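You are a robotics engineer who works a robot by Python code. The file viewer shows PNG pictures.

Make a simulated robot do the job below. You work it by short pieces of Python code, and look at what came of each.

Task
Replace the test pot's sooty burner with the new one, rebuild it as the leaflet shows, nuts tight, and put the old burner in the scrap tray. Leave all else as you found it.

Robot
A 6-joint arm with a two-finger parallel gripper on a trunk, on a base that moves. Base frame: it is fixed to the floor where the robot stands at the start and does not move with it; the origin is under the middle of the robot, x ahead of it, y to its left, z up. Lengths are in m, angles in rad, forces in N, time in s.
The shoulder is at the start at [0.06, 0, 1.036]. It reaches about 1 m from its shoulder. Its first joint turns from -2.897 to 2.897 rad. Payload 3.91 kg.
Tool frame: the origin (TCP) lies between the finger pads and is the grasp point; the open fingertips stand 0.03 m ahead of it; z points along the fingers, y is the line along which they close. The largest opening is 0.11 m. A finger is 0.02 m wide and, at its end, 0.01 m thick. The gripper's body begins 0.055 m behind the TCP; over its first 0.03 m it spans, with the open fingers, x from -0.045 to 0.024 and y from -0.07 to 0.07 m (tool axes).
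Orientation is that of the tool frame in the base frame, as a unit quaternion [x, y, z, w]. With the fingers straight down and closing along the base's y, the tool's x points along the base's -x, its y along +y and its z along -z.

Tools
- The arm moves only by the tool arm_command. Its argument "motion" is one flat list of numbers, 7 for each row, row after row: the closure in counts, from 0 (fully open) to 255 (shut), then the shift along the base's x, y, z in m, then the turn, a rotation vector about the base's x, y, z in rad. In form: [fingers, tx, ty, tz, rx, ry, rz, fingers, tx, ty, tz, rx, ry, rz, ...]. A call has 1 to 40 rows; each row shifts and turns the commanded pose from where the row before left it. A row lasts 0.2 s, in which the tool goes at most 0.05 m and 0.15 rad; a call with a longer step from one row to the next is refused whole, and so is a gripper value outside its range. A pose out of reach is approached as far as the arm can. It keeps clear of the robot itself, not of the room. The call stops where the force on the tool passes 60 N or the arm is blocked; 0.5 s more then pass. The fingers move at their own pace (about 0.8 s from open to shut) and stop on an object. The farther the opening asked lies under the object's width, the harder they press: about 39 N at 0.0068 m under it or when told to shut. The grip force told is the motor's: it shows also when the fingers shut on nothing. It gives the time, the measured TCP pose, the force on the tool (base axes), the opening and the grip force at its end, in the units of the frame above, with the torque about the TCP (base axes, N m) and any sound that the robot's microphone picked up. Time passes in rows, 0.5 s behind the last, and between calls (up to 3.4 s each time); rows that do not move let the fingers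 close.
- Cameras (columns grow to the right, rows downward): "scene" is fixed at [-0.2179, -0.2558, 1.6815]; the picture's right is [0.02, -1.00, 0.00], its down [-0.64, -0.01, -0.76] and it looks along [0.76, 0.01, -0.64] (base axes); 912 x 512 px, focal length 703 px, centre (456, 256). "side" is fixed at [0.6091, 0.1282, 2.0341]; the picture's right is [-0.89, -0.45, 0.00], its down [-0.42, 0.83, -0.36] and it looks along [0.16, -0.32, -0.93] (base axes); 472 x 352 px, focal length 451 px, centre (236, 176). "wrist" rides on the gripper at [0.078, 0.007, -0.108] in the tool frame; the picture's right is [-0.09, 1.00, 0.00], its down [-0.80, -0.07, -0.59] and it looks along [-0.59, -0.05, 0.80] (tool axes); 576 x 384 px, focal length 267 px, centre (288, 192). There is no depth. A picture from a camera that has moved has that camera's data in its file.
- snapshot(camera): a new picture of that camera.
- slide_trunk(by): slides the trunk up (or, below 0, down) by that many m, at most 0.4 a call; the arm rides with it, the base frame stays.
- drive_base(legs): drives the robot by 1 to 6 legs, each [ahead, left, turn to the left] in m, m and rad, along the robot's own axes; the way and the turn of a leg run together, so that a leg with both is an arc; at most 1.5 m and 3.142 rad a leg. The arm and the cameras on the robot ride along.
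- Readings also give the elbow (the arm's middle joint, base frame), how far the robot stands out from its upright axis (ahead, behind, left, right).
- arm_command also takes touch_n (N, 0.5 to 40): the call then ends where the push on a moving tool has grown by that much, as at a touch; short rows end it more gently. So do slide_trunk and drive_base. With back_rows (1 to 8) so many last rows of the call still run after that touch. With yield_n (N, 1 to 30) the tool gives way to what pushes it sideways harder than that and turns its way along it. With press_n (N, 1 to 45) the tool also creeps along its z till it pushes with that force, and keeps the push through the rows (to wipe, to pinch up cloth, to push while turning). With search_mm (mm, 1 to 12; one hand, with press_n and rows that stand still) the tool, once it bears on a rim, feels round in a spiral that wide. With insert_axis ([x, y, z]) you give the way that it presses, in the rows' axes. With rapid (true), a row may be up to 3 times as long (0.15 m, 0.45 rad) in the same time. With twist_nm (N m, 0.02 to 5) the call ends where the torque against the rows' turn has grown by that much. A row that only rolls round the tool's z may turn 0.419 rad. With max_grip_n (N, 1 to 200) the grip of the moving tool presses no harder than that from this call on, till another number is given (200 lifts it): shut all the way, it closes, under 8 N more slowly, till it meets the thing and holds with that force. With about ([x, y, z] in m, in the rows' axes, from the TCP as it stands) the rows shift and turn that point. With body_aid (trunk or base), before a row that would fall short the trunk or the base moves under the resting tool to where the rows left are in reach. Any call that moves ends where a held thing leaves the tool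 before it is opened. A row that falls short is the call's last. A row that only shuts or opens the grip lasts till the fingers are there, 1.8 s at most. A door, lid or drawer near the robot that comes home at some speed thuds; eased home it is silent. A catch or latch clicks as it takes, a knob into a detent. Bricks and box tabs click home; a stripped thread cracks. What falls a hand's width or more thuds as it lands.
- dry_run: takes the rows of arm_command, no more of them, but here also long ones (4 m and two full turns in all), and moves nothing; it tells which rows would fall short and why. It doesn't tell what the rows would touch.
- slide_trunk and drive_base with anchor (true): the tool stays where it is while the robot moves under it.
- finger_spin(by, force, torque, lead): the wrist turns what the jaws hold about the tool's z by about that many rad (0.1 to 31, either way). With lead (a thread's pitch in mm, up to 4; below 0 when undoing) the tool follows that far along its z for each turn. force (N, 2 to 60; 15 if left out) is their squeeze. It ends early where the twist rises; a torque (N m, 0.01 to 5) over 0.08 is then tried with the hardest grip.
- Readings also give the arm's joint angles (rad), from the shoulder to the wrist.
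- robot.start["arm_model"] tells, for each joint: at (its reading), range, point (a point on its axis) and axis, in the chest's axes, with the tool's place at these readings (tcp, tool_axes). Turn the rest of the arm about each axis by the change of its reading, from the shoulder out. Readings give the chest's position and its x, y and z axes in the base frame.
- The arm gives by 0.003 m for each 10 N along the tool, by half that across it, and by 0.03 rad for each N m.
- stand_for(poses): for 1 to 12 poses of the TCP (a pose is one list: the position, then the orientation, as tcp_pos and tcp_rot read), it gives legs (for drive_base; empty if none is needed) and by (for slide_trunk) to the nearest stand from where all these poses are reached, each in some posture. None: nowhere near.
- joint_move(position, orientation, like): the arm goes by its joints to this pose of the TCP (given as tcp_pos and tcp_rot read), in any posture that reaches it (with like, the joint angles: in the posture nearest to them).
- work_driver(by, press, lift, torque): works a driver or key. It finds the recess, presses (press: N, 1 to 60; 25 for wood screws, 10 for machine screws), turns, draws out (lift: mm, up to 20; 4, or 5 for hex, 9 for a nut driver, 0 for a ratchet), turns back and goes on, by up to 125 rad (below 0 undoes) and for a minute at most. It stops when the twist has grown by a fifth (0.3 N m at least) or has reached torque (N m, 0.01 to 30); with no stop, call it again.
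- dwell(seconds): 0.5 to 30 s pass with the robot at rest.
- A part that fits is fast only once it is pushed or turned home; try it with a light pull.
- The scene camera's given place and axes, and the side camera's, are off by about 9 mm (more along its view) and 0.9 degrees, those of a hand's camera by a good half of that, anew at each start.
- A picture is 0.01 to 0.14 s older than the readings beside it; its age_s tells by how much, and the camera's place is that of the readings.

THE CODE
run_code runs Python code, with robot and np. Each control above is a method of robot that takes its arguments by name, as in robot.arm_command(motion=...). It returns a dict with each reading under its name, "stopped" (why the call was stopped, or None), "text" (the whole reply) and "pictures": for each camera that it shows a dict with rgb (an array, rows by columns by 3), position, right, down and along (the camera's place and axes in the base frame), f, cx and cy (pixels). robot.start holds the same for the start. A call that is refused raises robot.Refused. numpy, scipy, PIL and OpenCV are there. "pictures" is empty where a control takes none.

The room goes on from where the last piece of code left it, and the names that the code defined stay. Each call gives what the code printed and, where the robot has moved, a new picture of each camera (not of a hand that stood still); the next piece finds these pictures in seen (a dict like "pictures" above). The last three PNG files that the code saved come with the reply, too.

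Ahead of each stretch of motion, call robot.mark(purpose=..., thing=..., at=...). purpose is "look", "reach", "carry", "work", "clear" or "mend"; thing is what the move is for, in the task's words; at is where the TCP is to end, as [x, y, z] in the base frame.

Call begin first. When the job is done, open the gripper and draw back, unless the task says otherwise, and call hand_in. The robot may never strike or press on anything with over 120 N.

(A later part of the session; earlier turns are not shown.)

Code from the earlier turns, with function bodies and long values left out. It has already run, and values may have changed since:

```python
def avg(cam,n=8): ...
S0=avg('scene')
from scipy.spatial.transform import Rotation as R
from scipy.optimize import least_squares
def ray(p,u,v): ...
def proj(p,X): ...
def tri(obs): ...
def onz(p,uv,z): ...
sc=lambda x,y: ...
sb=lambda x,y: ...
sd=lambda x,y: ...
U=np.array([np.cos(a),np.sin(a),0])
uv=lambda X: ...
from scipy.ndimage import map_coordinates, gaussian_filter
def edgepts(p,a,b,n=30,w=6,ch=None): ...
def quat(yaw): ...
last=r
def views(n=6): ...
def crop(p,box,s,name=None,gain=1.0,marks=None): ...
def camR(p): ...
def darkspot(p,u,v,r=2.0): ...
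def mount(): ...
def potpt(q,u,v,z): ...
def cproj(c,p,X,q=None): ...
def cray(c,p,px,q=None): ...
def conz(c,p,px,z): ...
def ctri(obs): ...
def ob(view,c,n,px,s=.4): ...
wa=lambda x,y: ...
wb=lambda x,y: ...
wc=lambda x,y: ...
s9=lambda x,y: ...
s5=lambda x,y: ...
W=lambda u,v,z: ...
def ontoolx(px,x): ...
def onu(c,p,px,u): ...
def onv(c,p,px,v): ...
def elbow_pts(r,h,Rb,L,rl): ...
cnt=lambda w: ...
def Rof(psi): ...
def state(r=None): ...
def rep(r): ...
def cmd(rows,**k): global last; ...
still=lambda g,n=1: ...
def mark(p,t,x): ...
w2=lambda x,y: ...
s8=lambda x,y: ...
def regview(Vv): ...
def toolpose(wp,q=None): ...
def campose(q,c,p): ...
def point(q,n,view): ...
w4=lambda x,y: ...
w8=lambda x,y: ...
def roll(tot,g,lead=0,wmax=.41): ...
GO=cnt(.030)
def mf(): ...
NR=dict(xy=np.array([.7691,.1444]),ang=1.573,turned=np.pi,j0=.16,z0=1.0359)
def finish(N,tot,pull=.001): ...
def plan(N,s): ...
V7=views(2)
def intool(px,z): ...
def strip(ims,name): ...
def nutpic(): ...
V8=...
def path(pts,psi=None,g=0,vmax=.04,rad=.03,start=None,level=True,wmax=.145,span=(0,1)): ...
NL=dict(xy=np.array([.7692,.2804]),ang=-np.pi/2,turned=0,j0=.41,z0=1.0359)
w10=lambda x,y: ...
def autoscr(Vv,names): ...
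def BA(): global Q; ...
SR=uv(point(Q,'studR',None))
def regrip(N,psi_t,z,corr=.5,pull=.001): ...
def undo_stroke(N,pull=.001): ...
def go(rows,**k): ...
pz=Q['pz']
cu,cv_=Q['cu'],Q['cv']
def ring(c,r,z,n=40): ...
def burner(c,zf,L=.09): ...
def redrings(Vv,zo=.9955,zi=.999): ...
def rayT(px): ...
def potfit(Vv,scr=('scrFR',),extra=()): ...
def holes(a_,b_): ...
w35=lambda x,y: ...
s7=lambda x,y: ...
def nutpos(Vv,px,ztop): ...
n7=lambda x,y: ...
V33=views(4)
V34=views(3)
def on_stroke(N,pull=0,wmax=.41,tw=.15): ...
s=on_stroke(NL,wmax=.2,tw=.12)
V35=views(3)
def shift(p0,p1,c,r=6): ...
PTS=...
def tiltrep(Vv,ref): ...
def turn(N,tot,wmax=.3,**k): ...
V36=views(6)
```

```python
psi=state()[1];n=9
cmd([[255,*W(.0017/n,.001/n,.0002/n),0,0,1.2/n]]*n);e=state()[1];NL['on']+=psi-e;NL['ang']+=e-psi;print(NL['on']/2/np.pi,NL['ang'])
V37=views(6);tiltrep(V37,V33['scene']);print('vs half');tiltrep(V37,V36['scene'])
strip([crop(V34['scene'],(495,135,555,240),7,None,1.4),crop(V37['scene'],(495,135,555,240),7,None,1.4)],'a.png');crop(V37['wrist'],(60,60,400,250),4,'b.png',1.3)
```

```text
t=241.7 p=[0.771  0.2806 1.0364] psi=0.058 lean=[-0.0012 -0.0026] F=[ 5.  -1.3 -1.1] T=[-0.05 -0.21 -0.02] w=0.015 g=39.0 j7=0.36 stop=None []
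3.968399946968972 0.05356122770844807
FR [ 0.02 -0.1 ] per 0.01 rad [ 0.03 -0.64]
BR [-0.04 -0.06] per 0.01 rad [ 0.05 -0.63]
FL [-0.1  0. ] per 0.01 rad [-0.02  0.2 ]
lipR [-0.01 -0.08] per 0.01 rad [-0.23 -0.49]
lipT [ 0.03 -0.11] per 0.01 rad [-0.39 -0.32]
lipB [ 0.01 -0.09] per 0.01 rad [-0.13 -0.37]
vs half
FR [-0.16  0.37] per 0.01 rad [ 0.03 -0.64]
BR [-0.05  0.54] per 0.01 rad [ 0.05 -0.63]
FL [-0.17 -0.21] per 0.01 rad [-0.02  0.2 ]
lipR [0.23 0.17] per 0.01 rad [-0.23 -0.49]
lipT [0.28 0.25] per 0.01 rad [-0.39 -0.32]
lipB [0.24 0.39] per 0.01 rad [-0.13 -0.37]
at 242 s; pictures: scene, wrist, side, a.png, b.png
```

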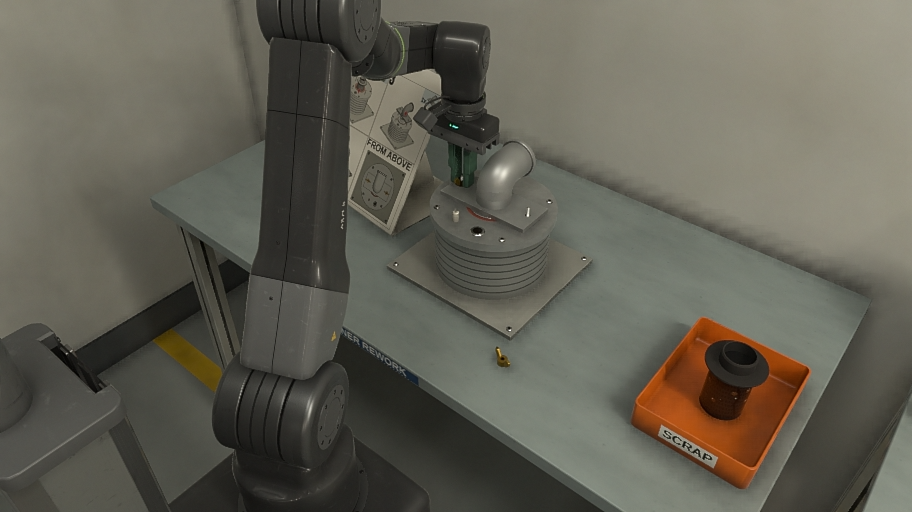

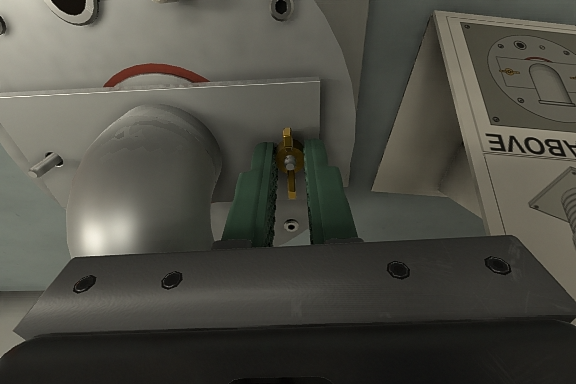

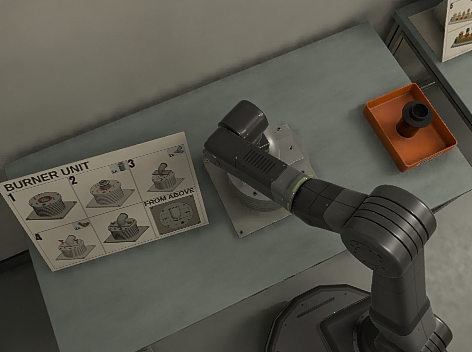

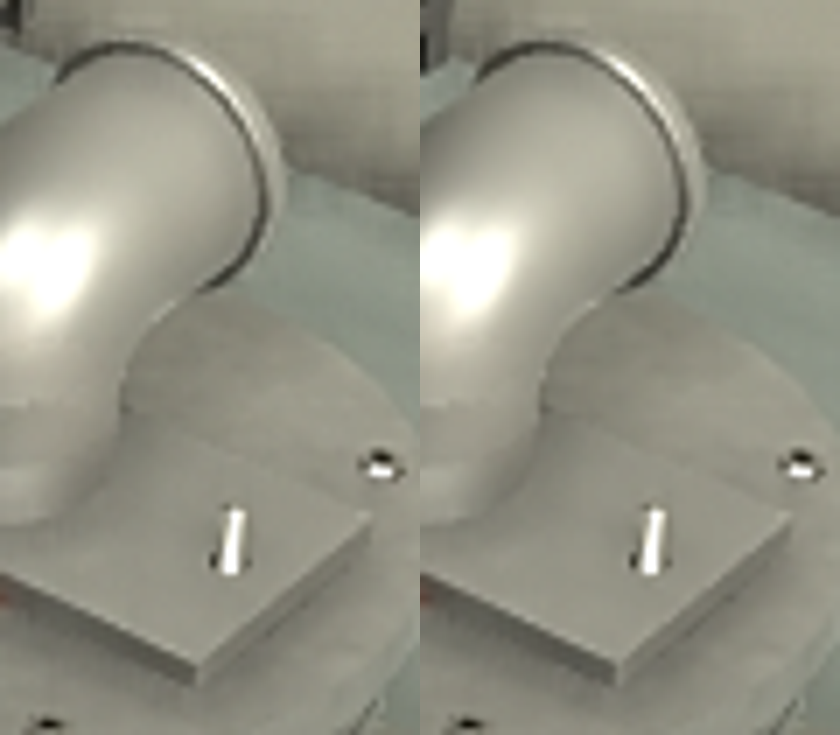

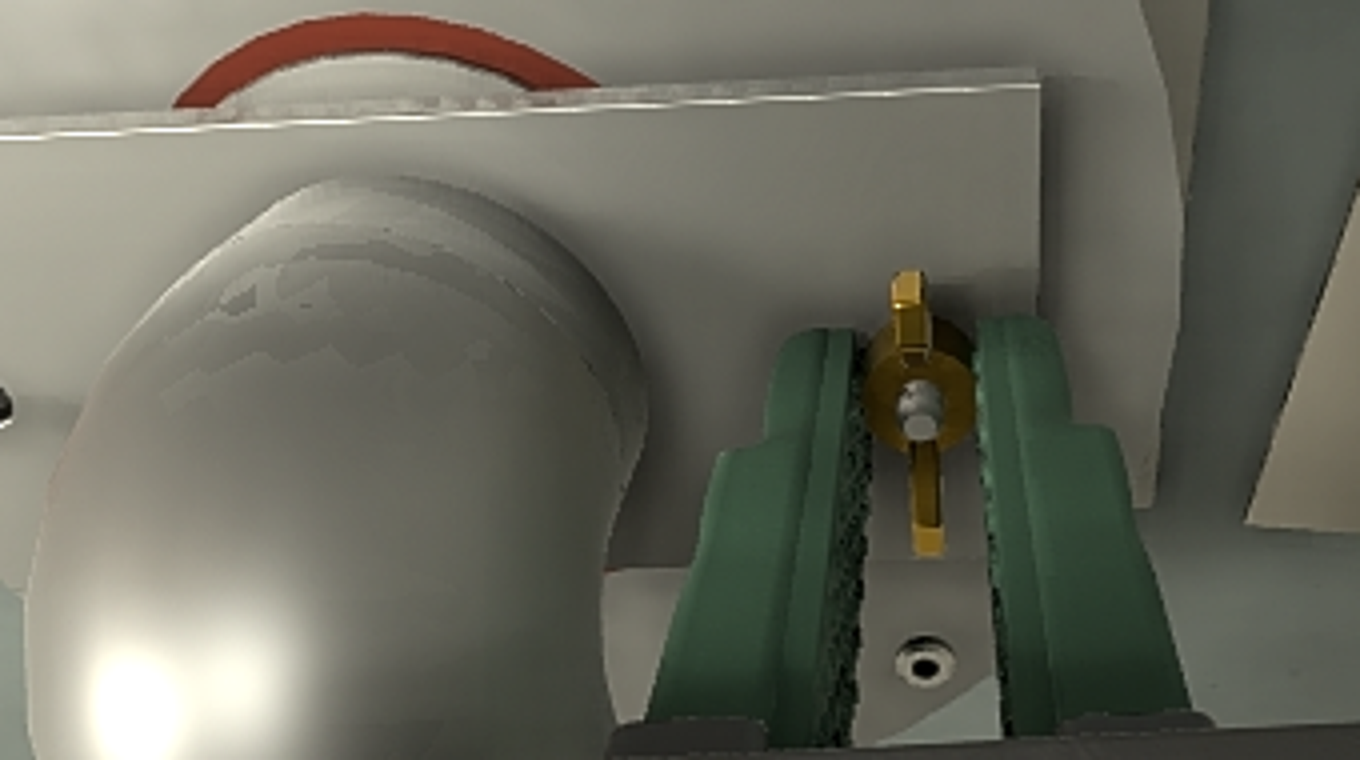

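```python
mark('clear','left wing nut',[*NL['xy'],1.08]);cmd(still(GO));p=state()[0]
PRn=np.array([.6006,.0605]);mark('reach','right wing nut',[*PRn,.8936])
go(path([[p[0],p[1],1.085],[.68,.268,1.085],[*PRn,1.04],[*PRn,.925]],1.585,GO,rad=.04,span=(.12,.95)))
V38=views(4);crop(V38['wrist'],(240,90,340,190),9,'a.png',1.5);crop(V38['side'],(215,105,320,205),9,'b.png',1.4)
```

```text
t=242.8 p=[0.7716 0.2804 1.0365] psi=0.058 lean=[-0.0005 -0.0044] F=[ 1.   0.8 -0.3] T=[-0.02 -0.   -0.01] w=0.0298 g=0.1 j7=0.354 stop=None ['mean force: [-0.5, -0.1, -0.33]']
t=246.8 p=[0.5986 0.0619 0.9259] psi=1.577 lean=[-0.0026 -0.0054] F=[ 0.   0.1 -0.4] T=[-0.03 -0.01  0.01] w=0.0298 g=0.1 j7=-1.573 stop=None []
at 247 s; pictures: scene, wrist, side, a.png, b.png
```

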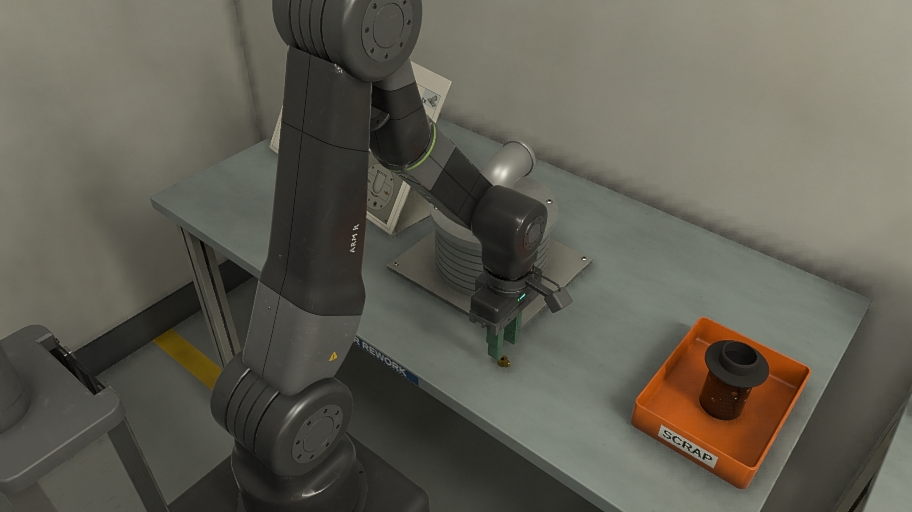

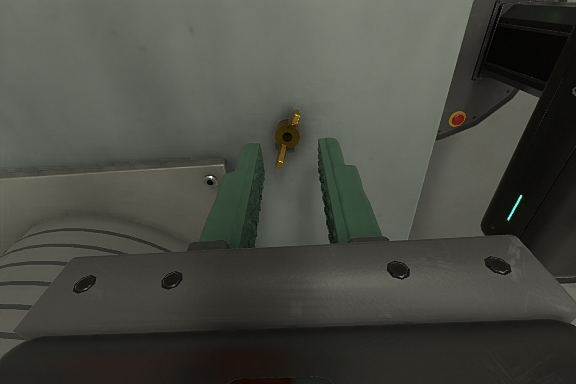

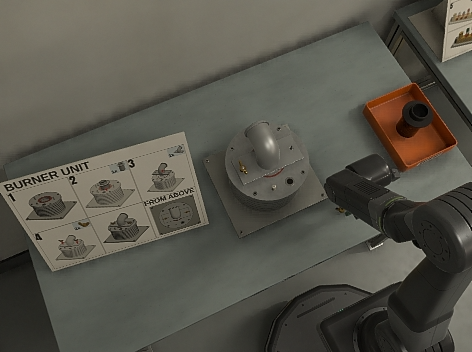

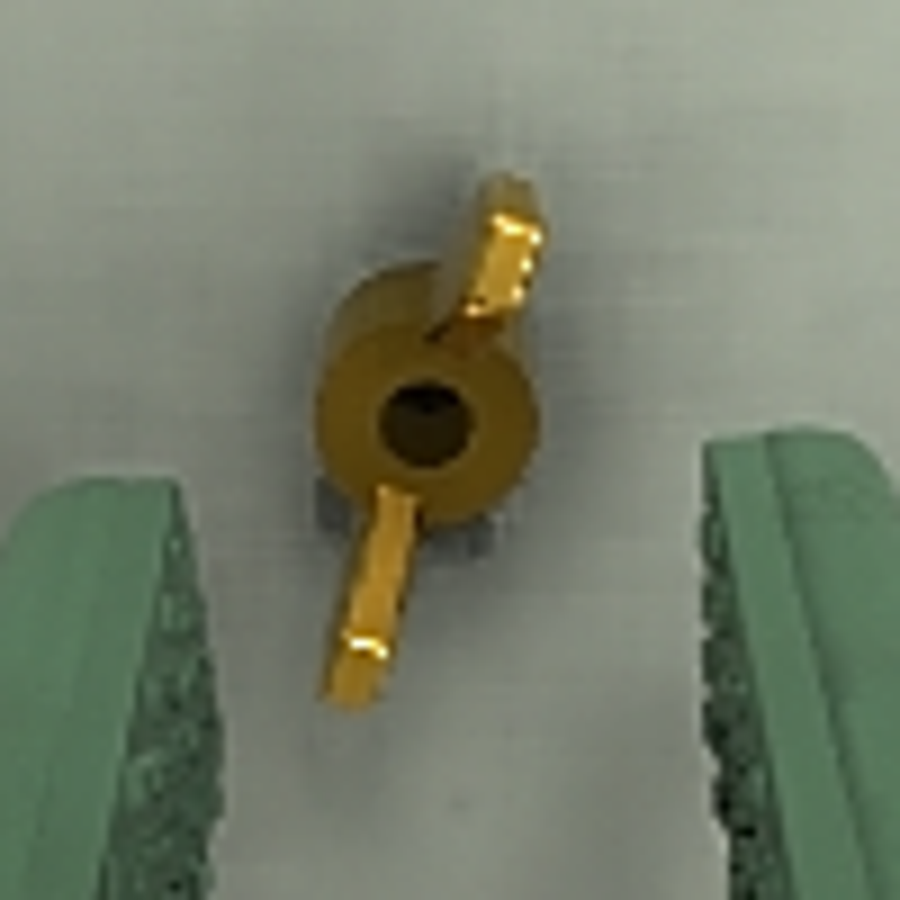

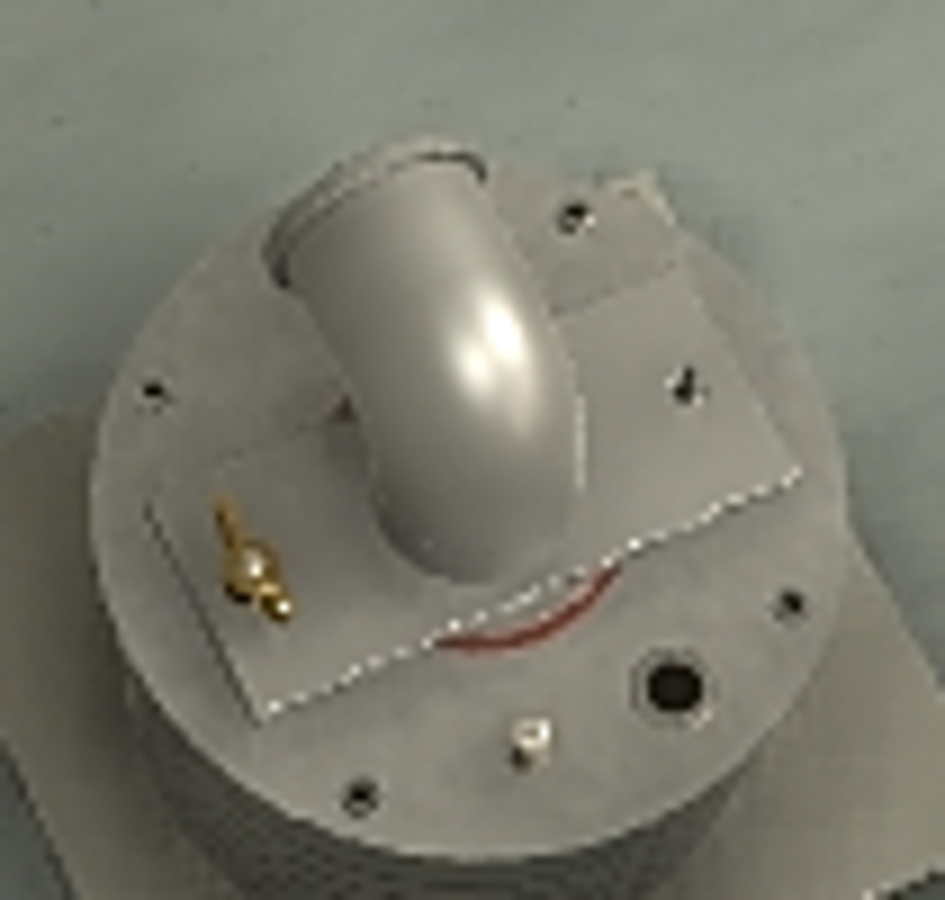

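```python
t_,n_,x_=nutpos(V38,(240+426/9,90+424/9),.872);print(t_,n_,x_)
cmd(path([[n_[0],n_[1],.8936]],1.585,GO,vmax=.012,start=t_),touch_n=4)
im1=nutpic();im1.save('a.png')
```

```text
[0.5985 0.0616 0.9256] [0.6002 0.0607 0.872 ] [ 0.0007 -0.0019  0.0536]
t=248.5 p=[0.6002 0.0604 0.8944] psi=1.583 lean=[-0.0045  0.0044] F=[ 0.4  0.2 -0.1] T=[-0.01 -0.01  0.01] w=0.0298 g=0.0 j7=-1.597 stop=None []
at 248 s; pictures: scene, wrist, side, a.png
```

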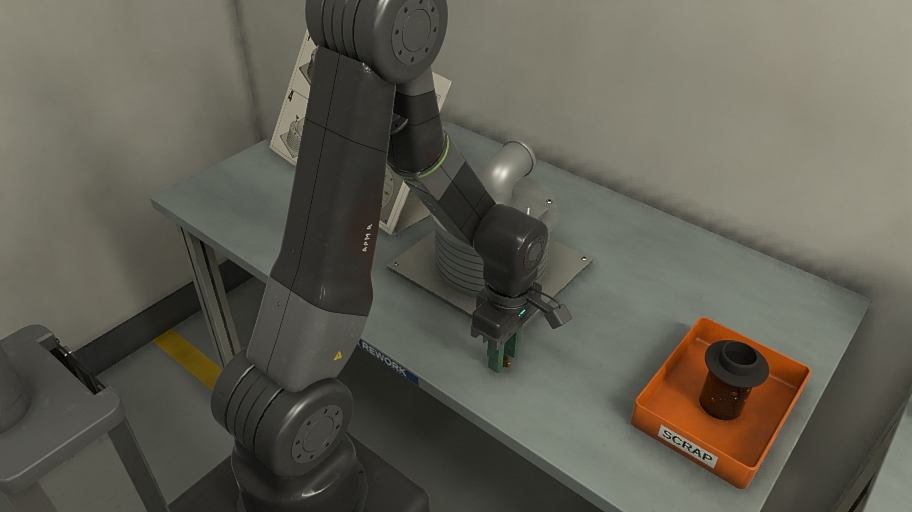

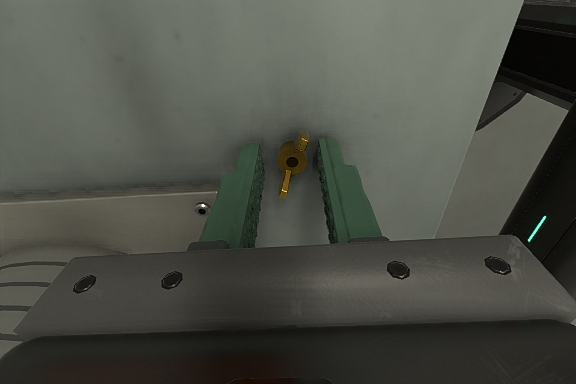

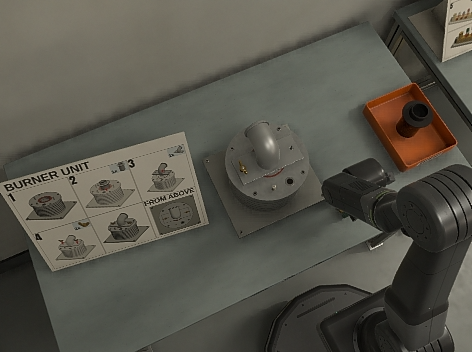

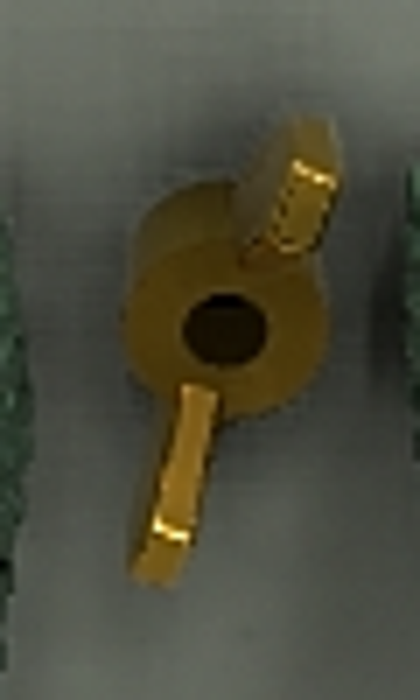

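```python
x_=intool(n7(225,330),.0221);print(x_);Rt=state()[2];d=Rt.apply([x_[0],x_[1],0]);d[2]=-.0003
cmd([[GO,*d,0,0,0]]+still(255,3));im2=nutpic();NR['pick']=state()
p=state()[0];mark('carry','right wing nut: onto its stud',[*NR['xy'],1.041])
go(path([[p[0],p[1],1.04],[.735,.128,1.08],[*NR['xy'],1.075],[*NR['xy'],1.0595]],3.12,255,rad=.06,span=(.2,.92),level=False))
V39=views(4)
strip([im2,crop(V39['wrist'],(260,115,320,215),7,None,1.3),crop(V8['wrist'],(260,115,320,215),7,None,1.3)],'a.png')
strip([crop(V39['scene'],(507,180,552,230),13,None,1.4),crop(V8['scene'],(507,180,552,230),13,None,1.4)],'b.png')
def scrfit(Vv,scr):
    p=Vv['wrist'];Rt0,t0=toolpose(p);S=[]
    for n in scr:
        X=point(Q,n,None);y=cproj('wrist',p,X)
        for i in range(3): y=darkspot(p,*y,3.5)
        S.append((X,rayT(y)))
    def pose(x): return R.from_rotvec(x[3:]*.002)*Rt0,t0+x[:3]*.001
    def res(x):
        Rt,t=pose(x);o=[x]
        for X,r in S:
            a_=t+Rt.apply(r[0]);d=Rt.apply(r[1]);o.append((a_+d*(X[2]-a_[2])/d[2]-X)[:2]/.0003)
        return np.concatenate(o)
    s=least_squares(res,np.zeros(6));Rt,t=pose(s.x);print('fit',uv(t),uv(Rt.apply([0,0,1]))[:2],round(s.cost,2));return Rt,t
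for Vv in(V7,V8,V39):
    Rt,t=scrfit(Vv,('scrBR','scrFR'));print('  stud in tool',Rt.inv().apply(W(*SR)-t))
```

```text
[0.0009 0.001  0.0221]
t=249.7 p=[0.6002 0.0592 0.8943] psi=1.583 lean=[-0.0045  0.0044] F=[0.6 0.1 0. ] T=[-0.02  0.05  0.02] w=0.0137 g=39.0 j7=-1.6 stop=None ['mean force: [0.01, -0.45, 0.02]']
t=253.5 p=[0.7695 0.145  1.0584] psi=3.126 lean=[-0.0019 -0.0006] F=[-1.1  0.1 -0.5] T=[ 0.01 -0.   -0.01] w=0.0137 g=38.9 j7=-2.964 stop=None []
fit [0.7679 0.1446 1.0386] [-0.0029 -0.0003] 1.41
  stud in tool [ 0.0011 -0.0001  0.0176]
fit [0.7691 0.1456 1.0589] [-0.0035 -0.0055] 1.05
  stud in tool [-0.      0.0007  0.0379]
fit [0.7691 0.1454 1.0586] [-0.0018 -0.0017] 0.67
  stud in tool [-0.      0.0007  0.0376]
at 254 s; pictures: scene, wrist, side, a.png, b.png
```

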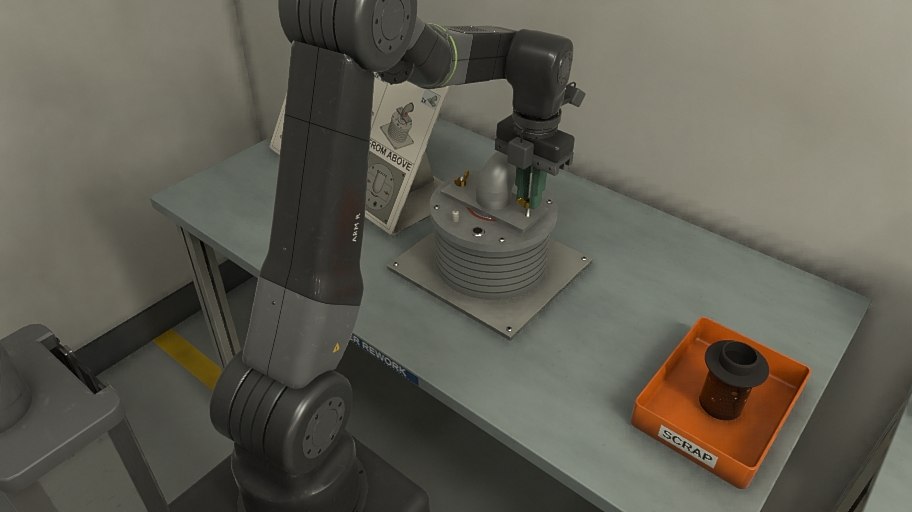

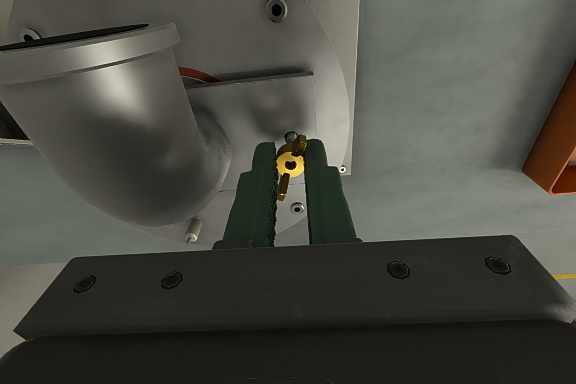

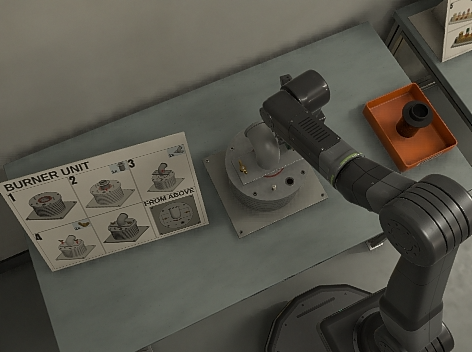

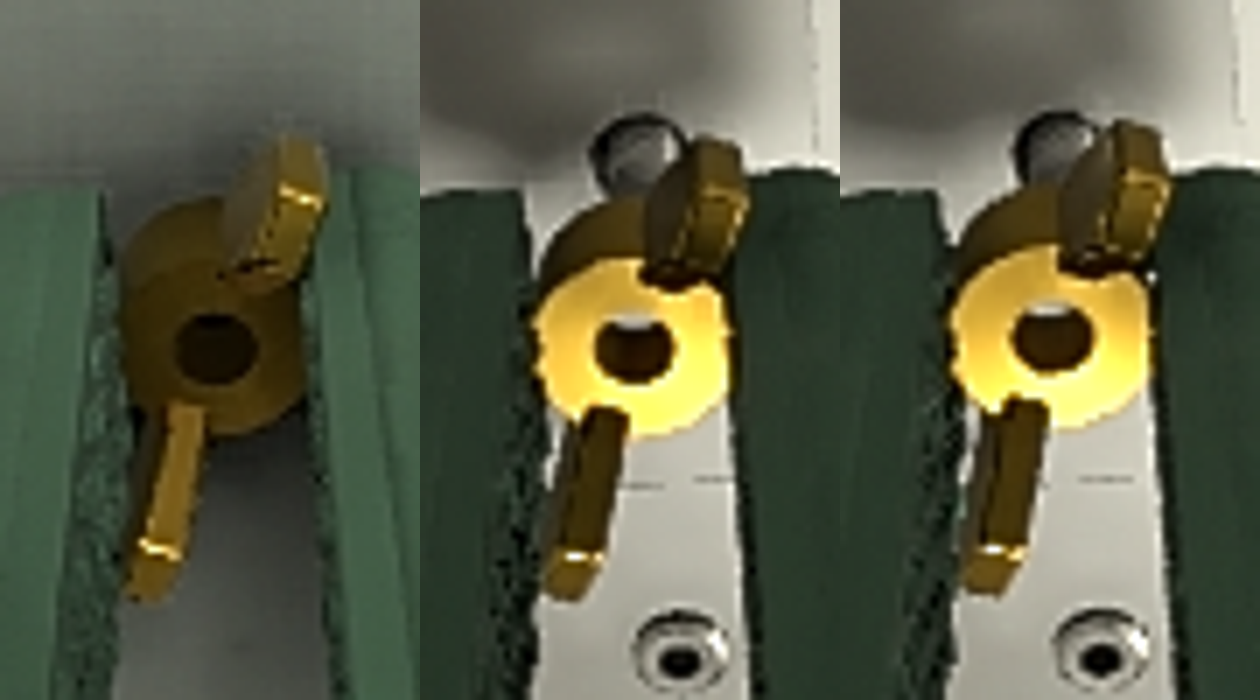

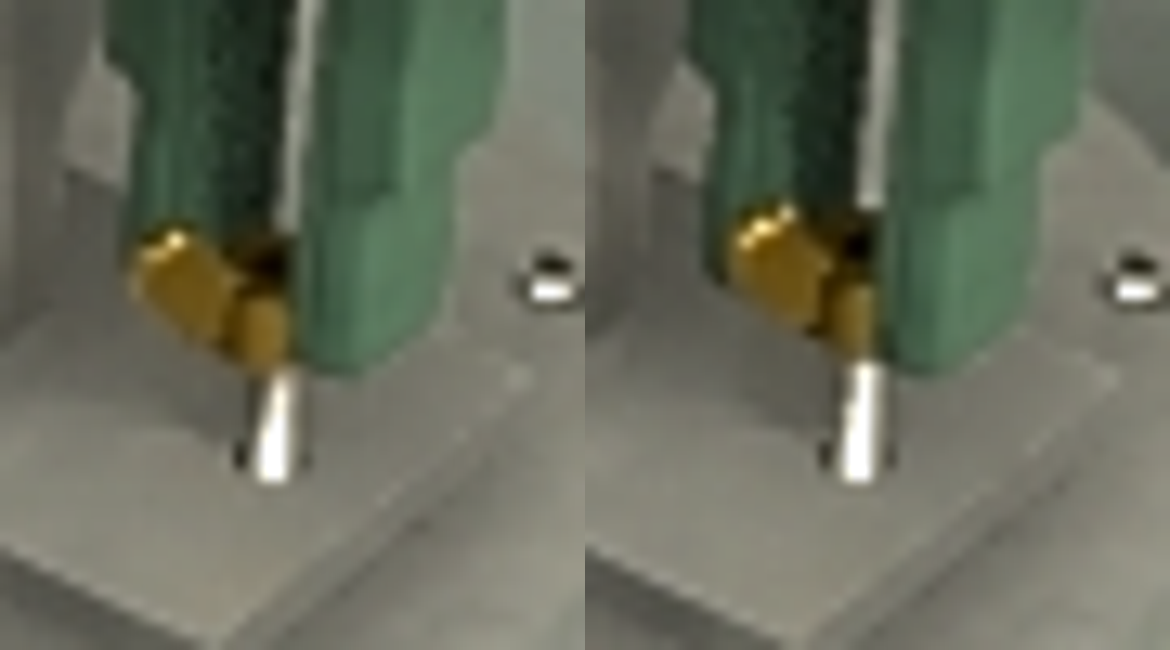

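```python
print(intool(n7(215,348),.022))
cmd([[255,*W(.0007,-.0005,-.002),0,0,0]]+[[255,0,0,-.002,0,0,0]]*6+[[255,0,0,-.001,0,0,0]]*8,touch_n=4.5)
V40=views(3);strip([crop(V40['wrist'],(260,115,320,215),7,None,1.3),crop(V34['wrist'],(260,115,320,215),7,None,1.3)],'a.png')
```

```text
[-0.0005  0.0001  0.022 ]
t=255.6 p=[0.7713 0.1452 1.0468] psi=3.124 lean=[0.0019 0.0006] F=[ 2.2  0.7 -1.5] T=[ 0.02 -0.07 -0.01] w=0.0137 g=39.0 j7=-2.964 stop=stopped in row 8: the force on the tool changed by as much as was asked; the commanded pose now lies on the row's line, as far along as the tool got ["stopped in row 8: the force on the tool changed by as much as was asked; the commanded pose now lies on the row's line, as far along as the tool got"]
at 256 s; pictures: scene, wrist, side, a.png
```

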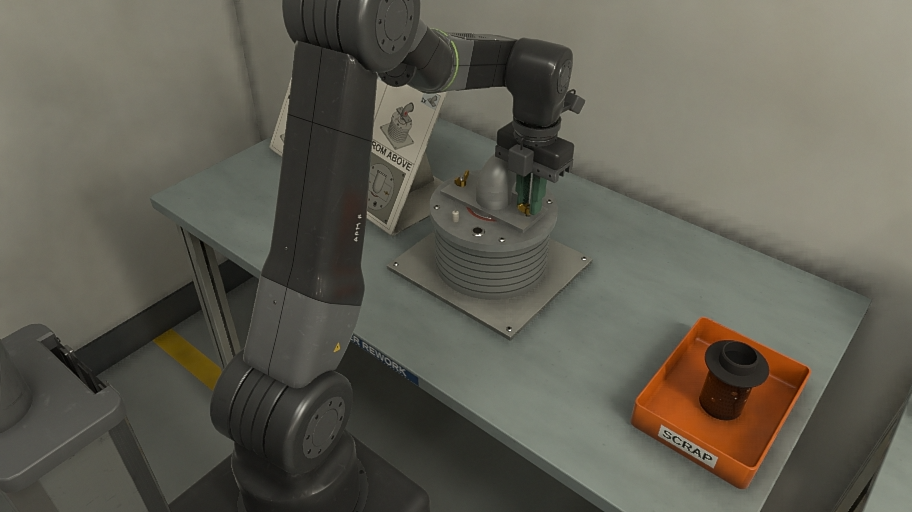

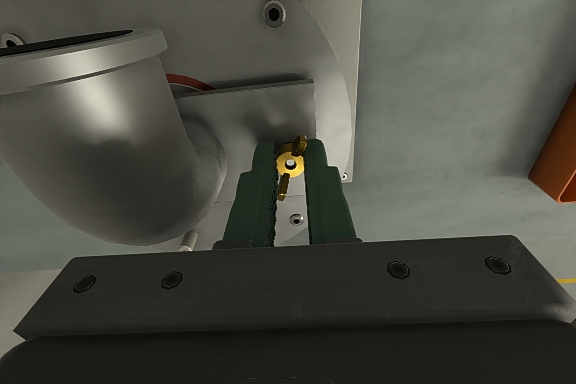

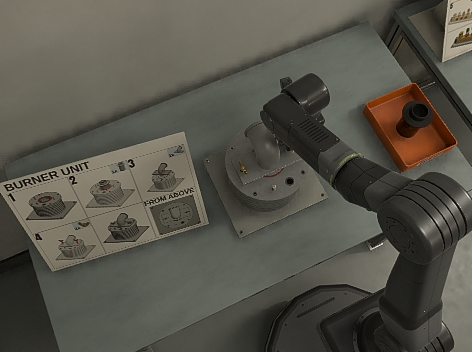

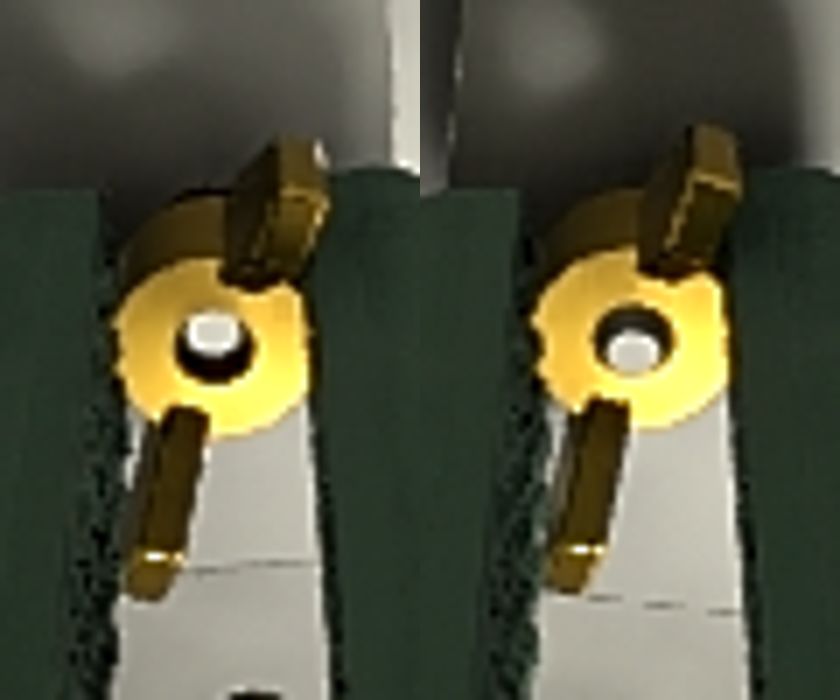

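```python
cmd([[255,*W(.0005,.0001,0),0,0,0]]+[[255,0,0,-.001,0,0,0]]*9,touch_n=5)
V40=views(3);strip([crop(V40['wrist'],(260,115,320,215),7,None,1.3),crop(V34['wrist'],(260,115,320,215),7,None,1.3)],'a.png')
```

```text
t=257.7 p=[0.771  0.1445 1.0443] psi=3.124 lean=[0.0063 0.    ] F=[ 3.9  0.7 -0.5] T=[ 0.   -0.09  0.  ] w=0.0137 g=39.0 j7=-2.964 stop=stopped in row 8: the force on the tool changed by as much as was asked; the commanded pose now lies on the row's line, as far along as the tool got ["stopped in row 8: the force on the tool changed by as much as was asked; the commanded pose now lies on the row's line, as far along as the tool got"]
at 258 s; pictures: scene, wrist, side, a.png
```

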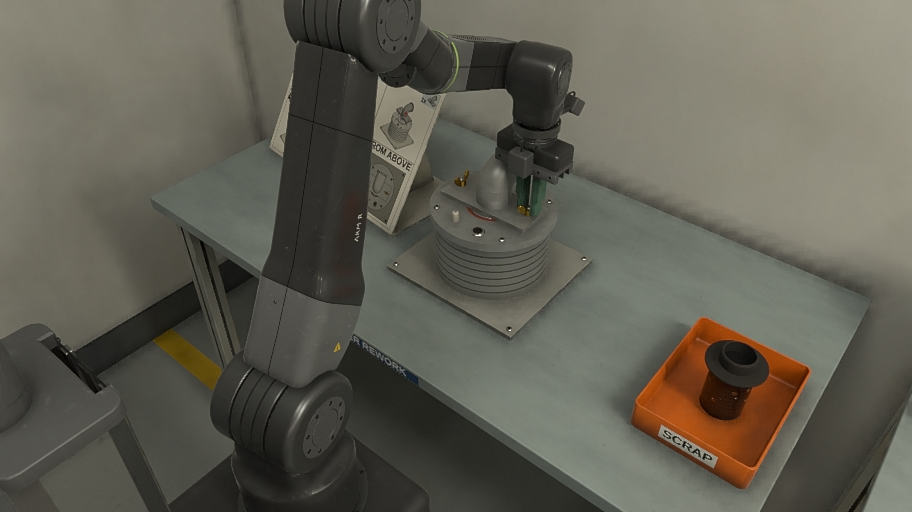

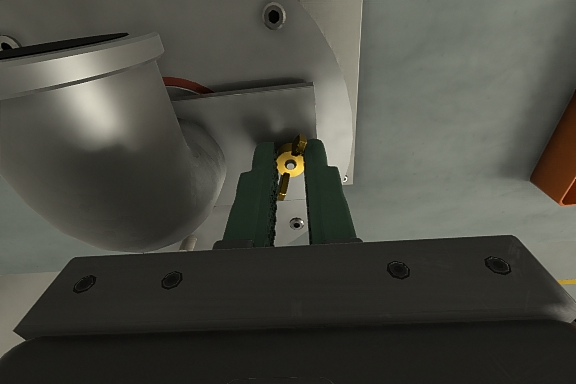

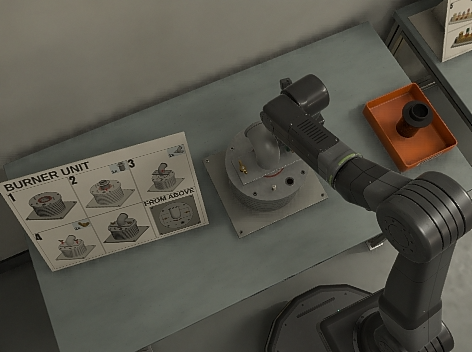

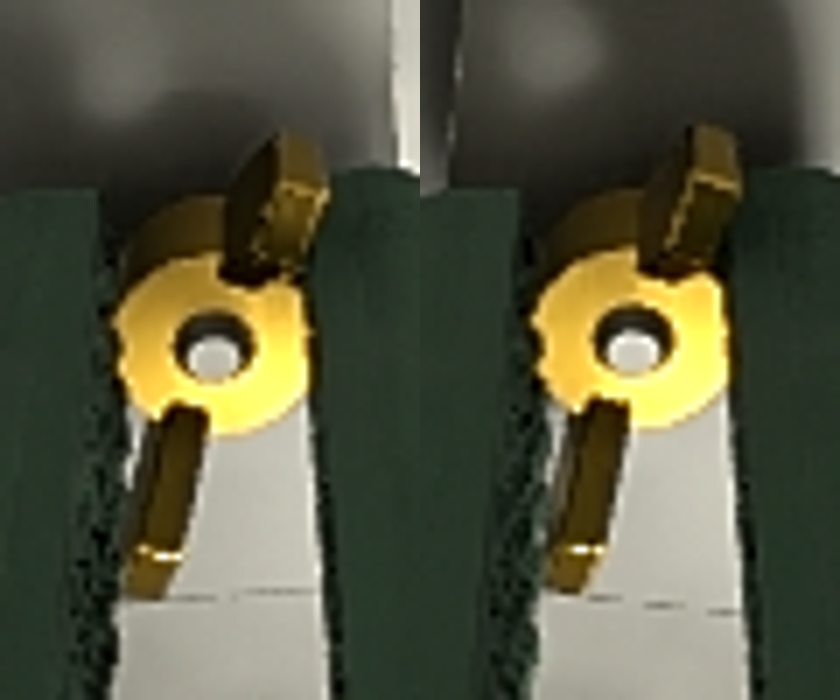

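```python
mark('work','right wing nut: screw on',[*NR['xy'],1.037])
psi=state()[1];en=NR['j0']-2.96
cmd([[255,*W(-.0002,0,-.0013),0,0,0]]+roll(en-psi,255,.001,wmax=.35)+still(255,2),twist_nm=.3);print(mf());im1=nutpic()
e=state()[1];NR['ang']=e-.385;NR['on']=psi-e
if not last['stopped']:
    cmd([[255,0,0,max(mf()[2],0)*.0003+.0012,0,0,0]]+still(255,3));print(mf())
strip([im1,nutpic()],'a.png')
```

```text
t=261.9 p=[0.7701 0.1453 1.0419] psi=-2.798 lean=[0.0008 0.0027] F=[1.8 2.9 4.8] T=[-0.05  0.03  0.04] w=0.0137 g=39.1 j7=2.957 stop=None ['mean force: [2.71, 0.39, 5.07]']
[1.8954 1.9758 5.07  ]
t=262.8 p=[0.7701 0.1453 1.0419] psi=-2.798 lean=[0.0008 0.0027] F=[ 1.6  1.8 -0.8] T=[-0.03 -0.04  0.04] w=0.0137 g=38.9 j7=2.957 stop=None ['mean force: [2.99, 0.17, -0.51]']
[ 2.2515  1.9748 -0.51  ]
at 263 s; pictures: scene, wrist, side, a.png
```

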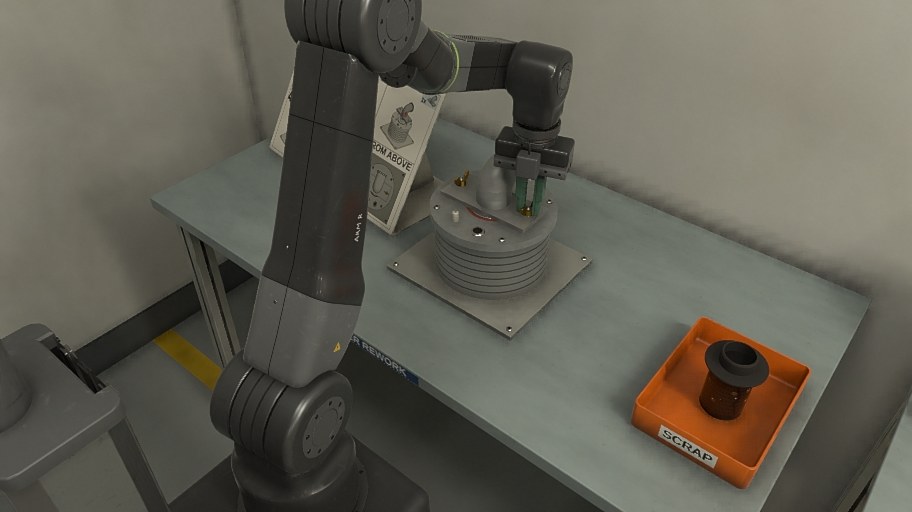

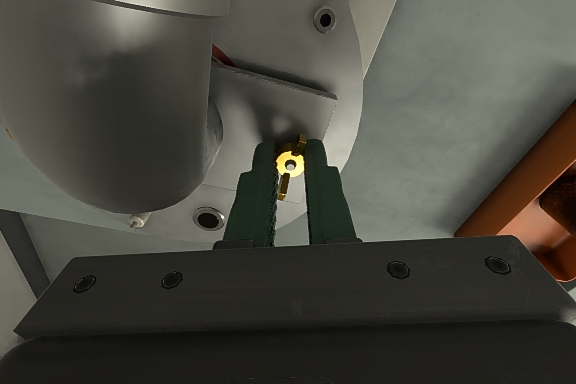

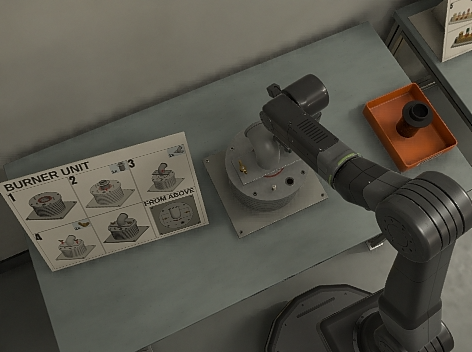

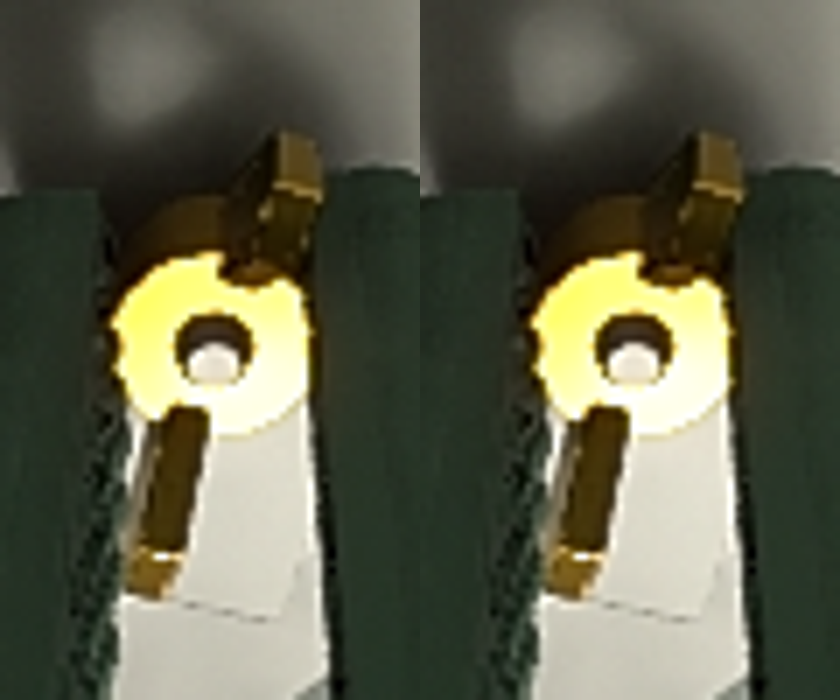

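```python
NR['xy']=np.array([.7694,.1447]);ims=[]
for i in range(3):
    s=on_stroke(NR,pull=.0008 if i==0 else 0,wmax=.41 if i<2 else .35);print(s);ims.append(nutpic())
    if s!='on':break
if s=='on':
    s=on_stroke(NR,wmax=.2,tw=.12);print(s);ims.append(nutpic())
strip(ims,'a.png');V41=views(5);tiltrep(V41,V33['scene']);crop(V41['scene'],(420,130,570,260),7,'b.png',1.4)
```

```text
t=267.6 p=[0.7694 0.1448 1.041 ] psi=3.117 lean=[-0.0044  0.0006] F=[ 0.3  0.2 -0.6] T=[ 0.01 -0.01  0.01] w=0.0299 g=0.1 j7=-2.957 stop=None []
t=271.8 p=[0.7696 0.1443 1.0394] psi=-2.800 lean=[-0.0037  0.0025] F=[-1.5  1.9  2.1] T=[ 0.02 -0.06  0.06] w=0.015 g=38.9 j7=2.96 stop=None []
  turns on 1.8841772133071402 delta -0.016643234590542733 nut angle -2.8164342712357713
on
t=276.4 p=[0.7699 0.1443 1.0395] psi=3.123 lean=[ 0.0006 -0.0019] F=[-0.7  0.1  1.1] T=[ 0.02 -0.01  0.01] w=0.0299 g=0.0 j7=-2.962 stop=None []
t=280.4 p=[0.7711 0.1453 1.0389] psi=-2.808 lean=[0.0026 0.0037] F=[1.3 3.3 2. ] T=[-0.04 -0.02  0.02] w=0.0143 g=38.7 j7=2.965 stop=None []
  turns on 2.828128392898364 delta 0.3434051270050298 nut angle -2.4642691463586
on
t=284.7 p=[0.7681 0.1441 1.0376] psi=1.045 lean=[-0.0043  0.0011] F=[0.7 0.6 0.4] T=[-0.01  0.02  0.04] w=0.0298 g=0.0 j7=-0.888 stop=None []
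t=288.1 p=[0.7702 0.1454 1.0378] psi=-2.806 lean=[ 0.0027 -0.0008] F=[3.9 1.5 1.1] T=[-0.   -0.19  0.03] w=0.014 g=39.1 j7=2.967 stop=None []
  turns on 3.4410616893982446 delta -0.3681412820681895 nut angle -3.1738499756180065
on
t=293.7 p=[0.7669 0.1436 1.0369] psi=3.126 lean=[-0.0032  0.0032] F=[-1.3 -0.9 -0.5] T=[0. 0. 0.] w=0.03 g=0.0 j7=-2.967 stop=None []
t=300.8 p=[0.7684 0.144  1.0355] psi=-1.246 lean=[ 0.0033 -0.0031] F=[-0.8  1.5 -0.2] T=[ 0.07 -0.1  -0.08] w=0.0137 g=38.9 j7=1.412 stop=stopped in row 25: the torque grew by the amount asked; the commanded pose is now the measured one ['stopped in row 25: the torque grew by the amount asked; the commanded pose is now the measured one']
  turns on 4.136833664751181 delta -0.016559415546833822 nut angle -1.2623289211233075
stop
FR [0.17 0.56] per 0.01 rad [ 0.03 -0.64]
BR [0.22 0.41] per 0.01 rad [ 0.05 -0.63]
FL [ 0.22 -0.01] per 0.01 rad [-0.02  0.2 ]
lipR [1.5  4.37] per 0.01 rad [-0.23 -0.49]
lipT [-4.59  0.62] per 0.01 rad [-0.39 -0.32]
lipB [ 1.25 -6.71] per 0.01 rad [-0.13 -0.37]
at 301 s; pictures: scene, wrist, side, a.png, b.png
```

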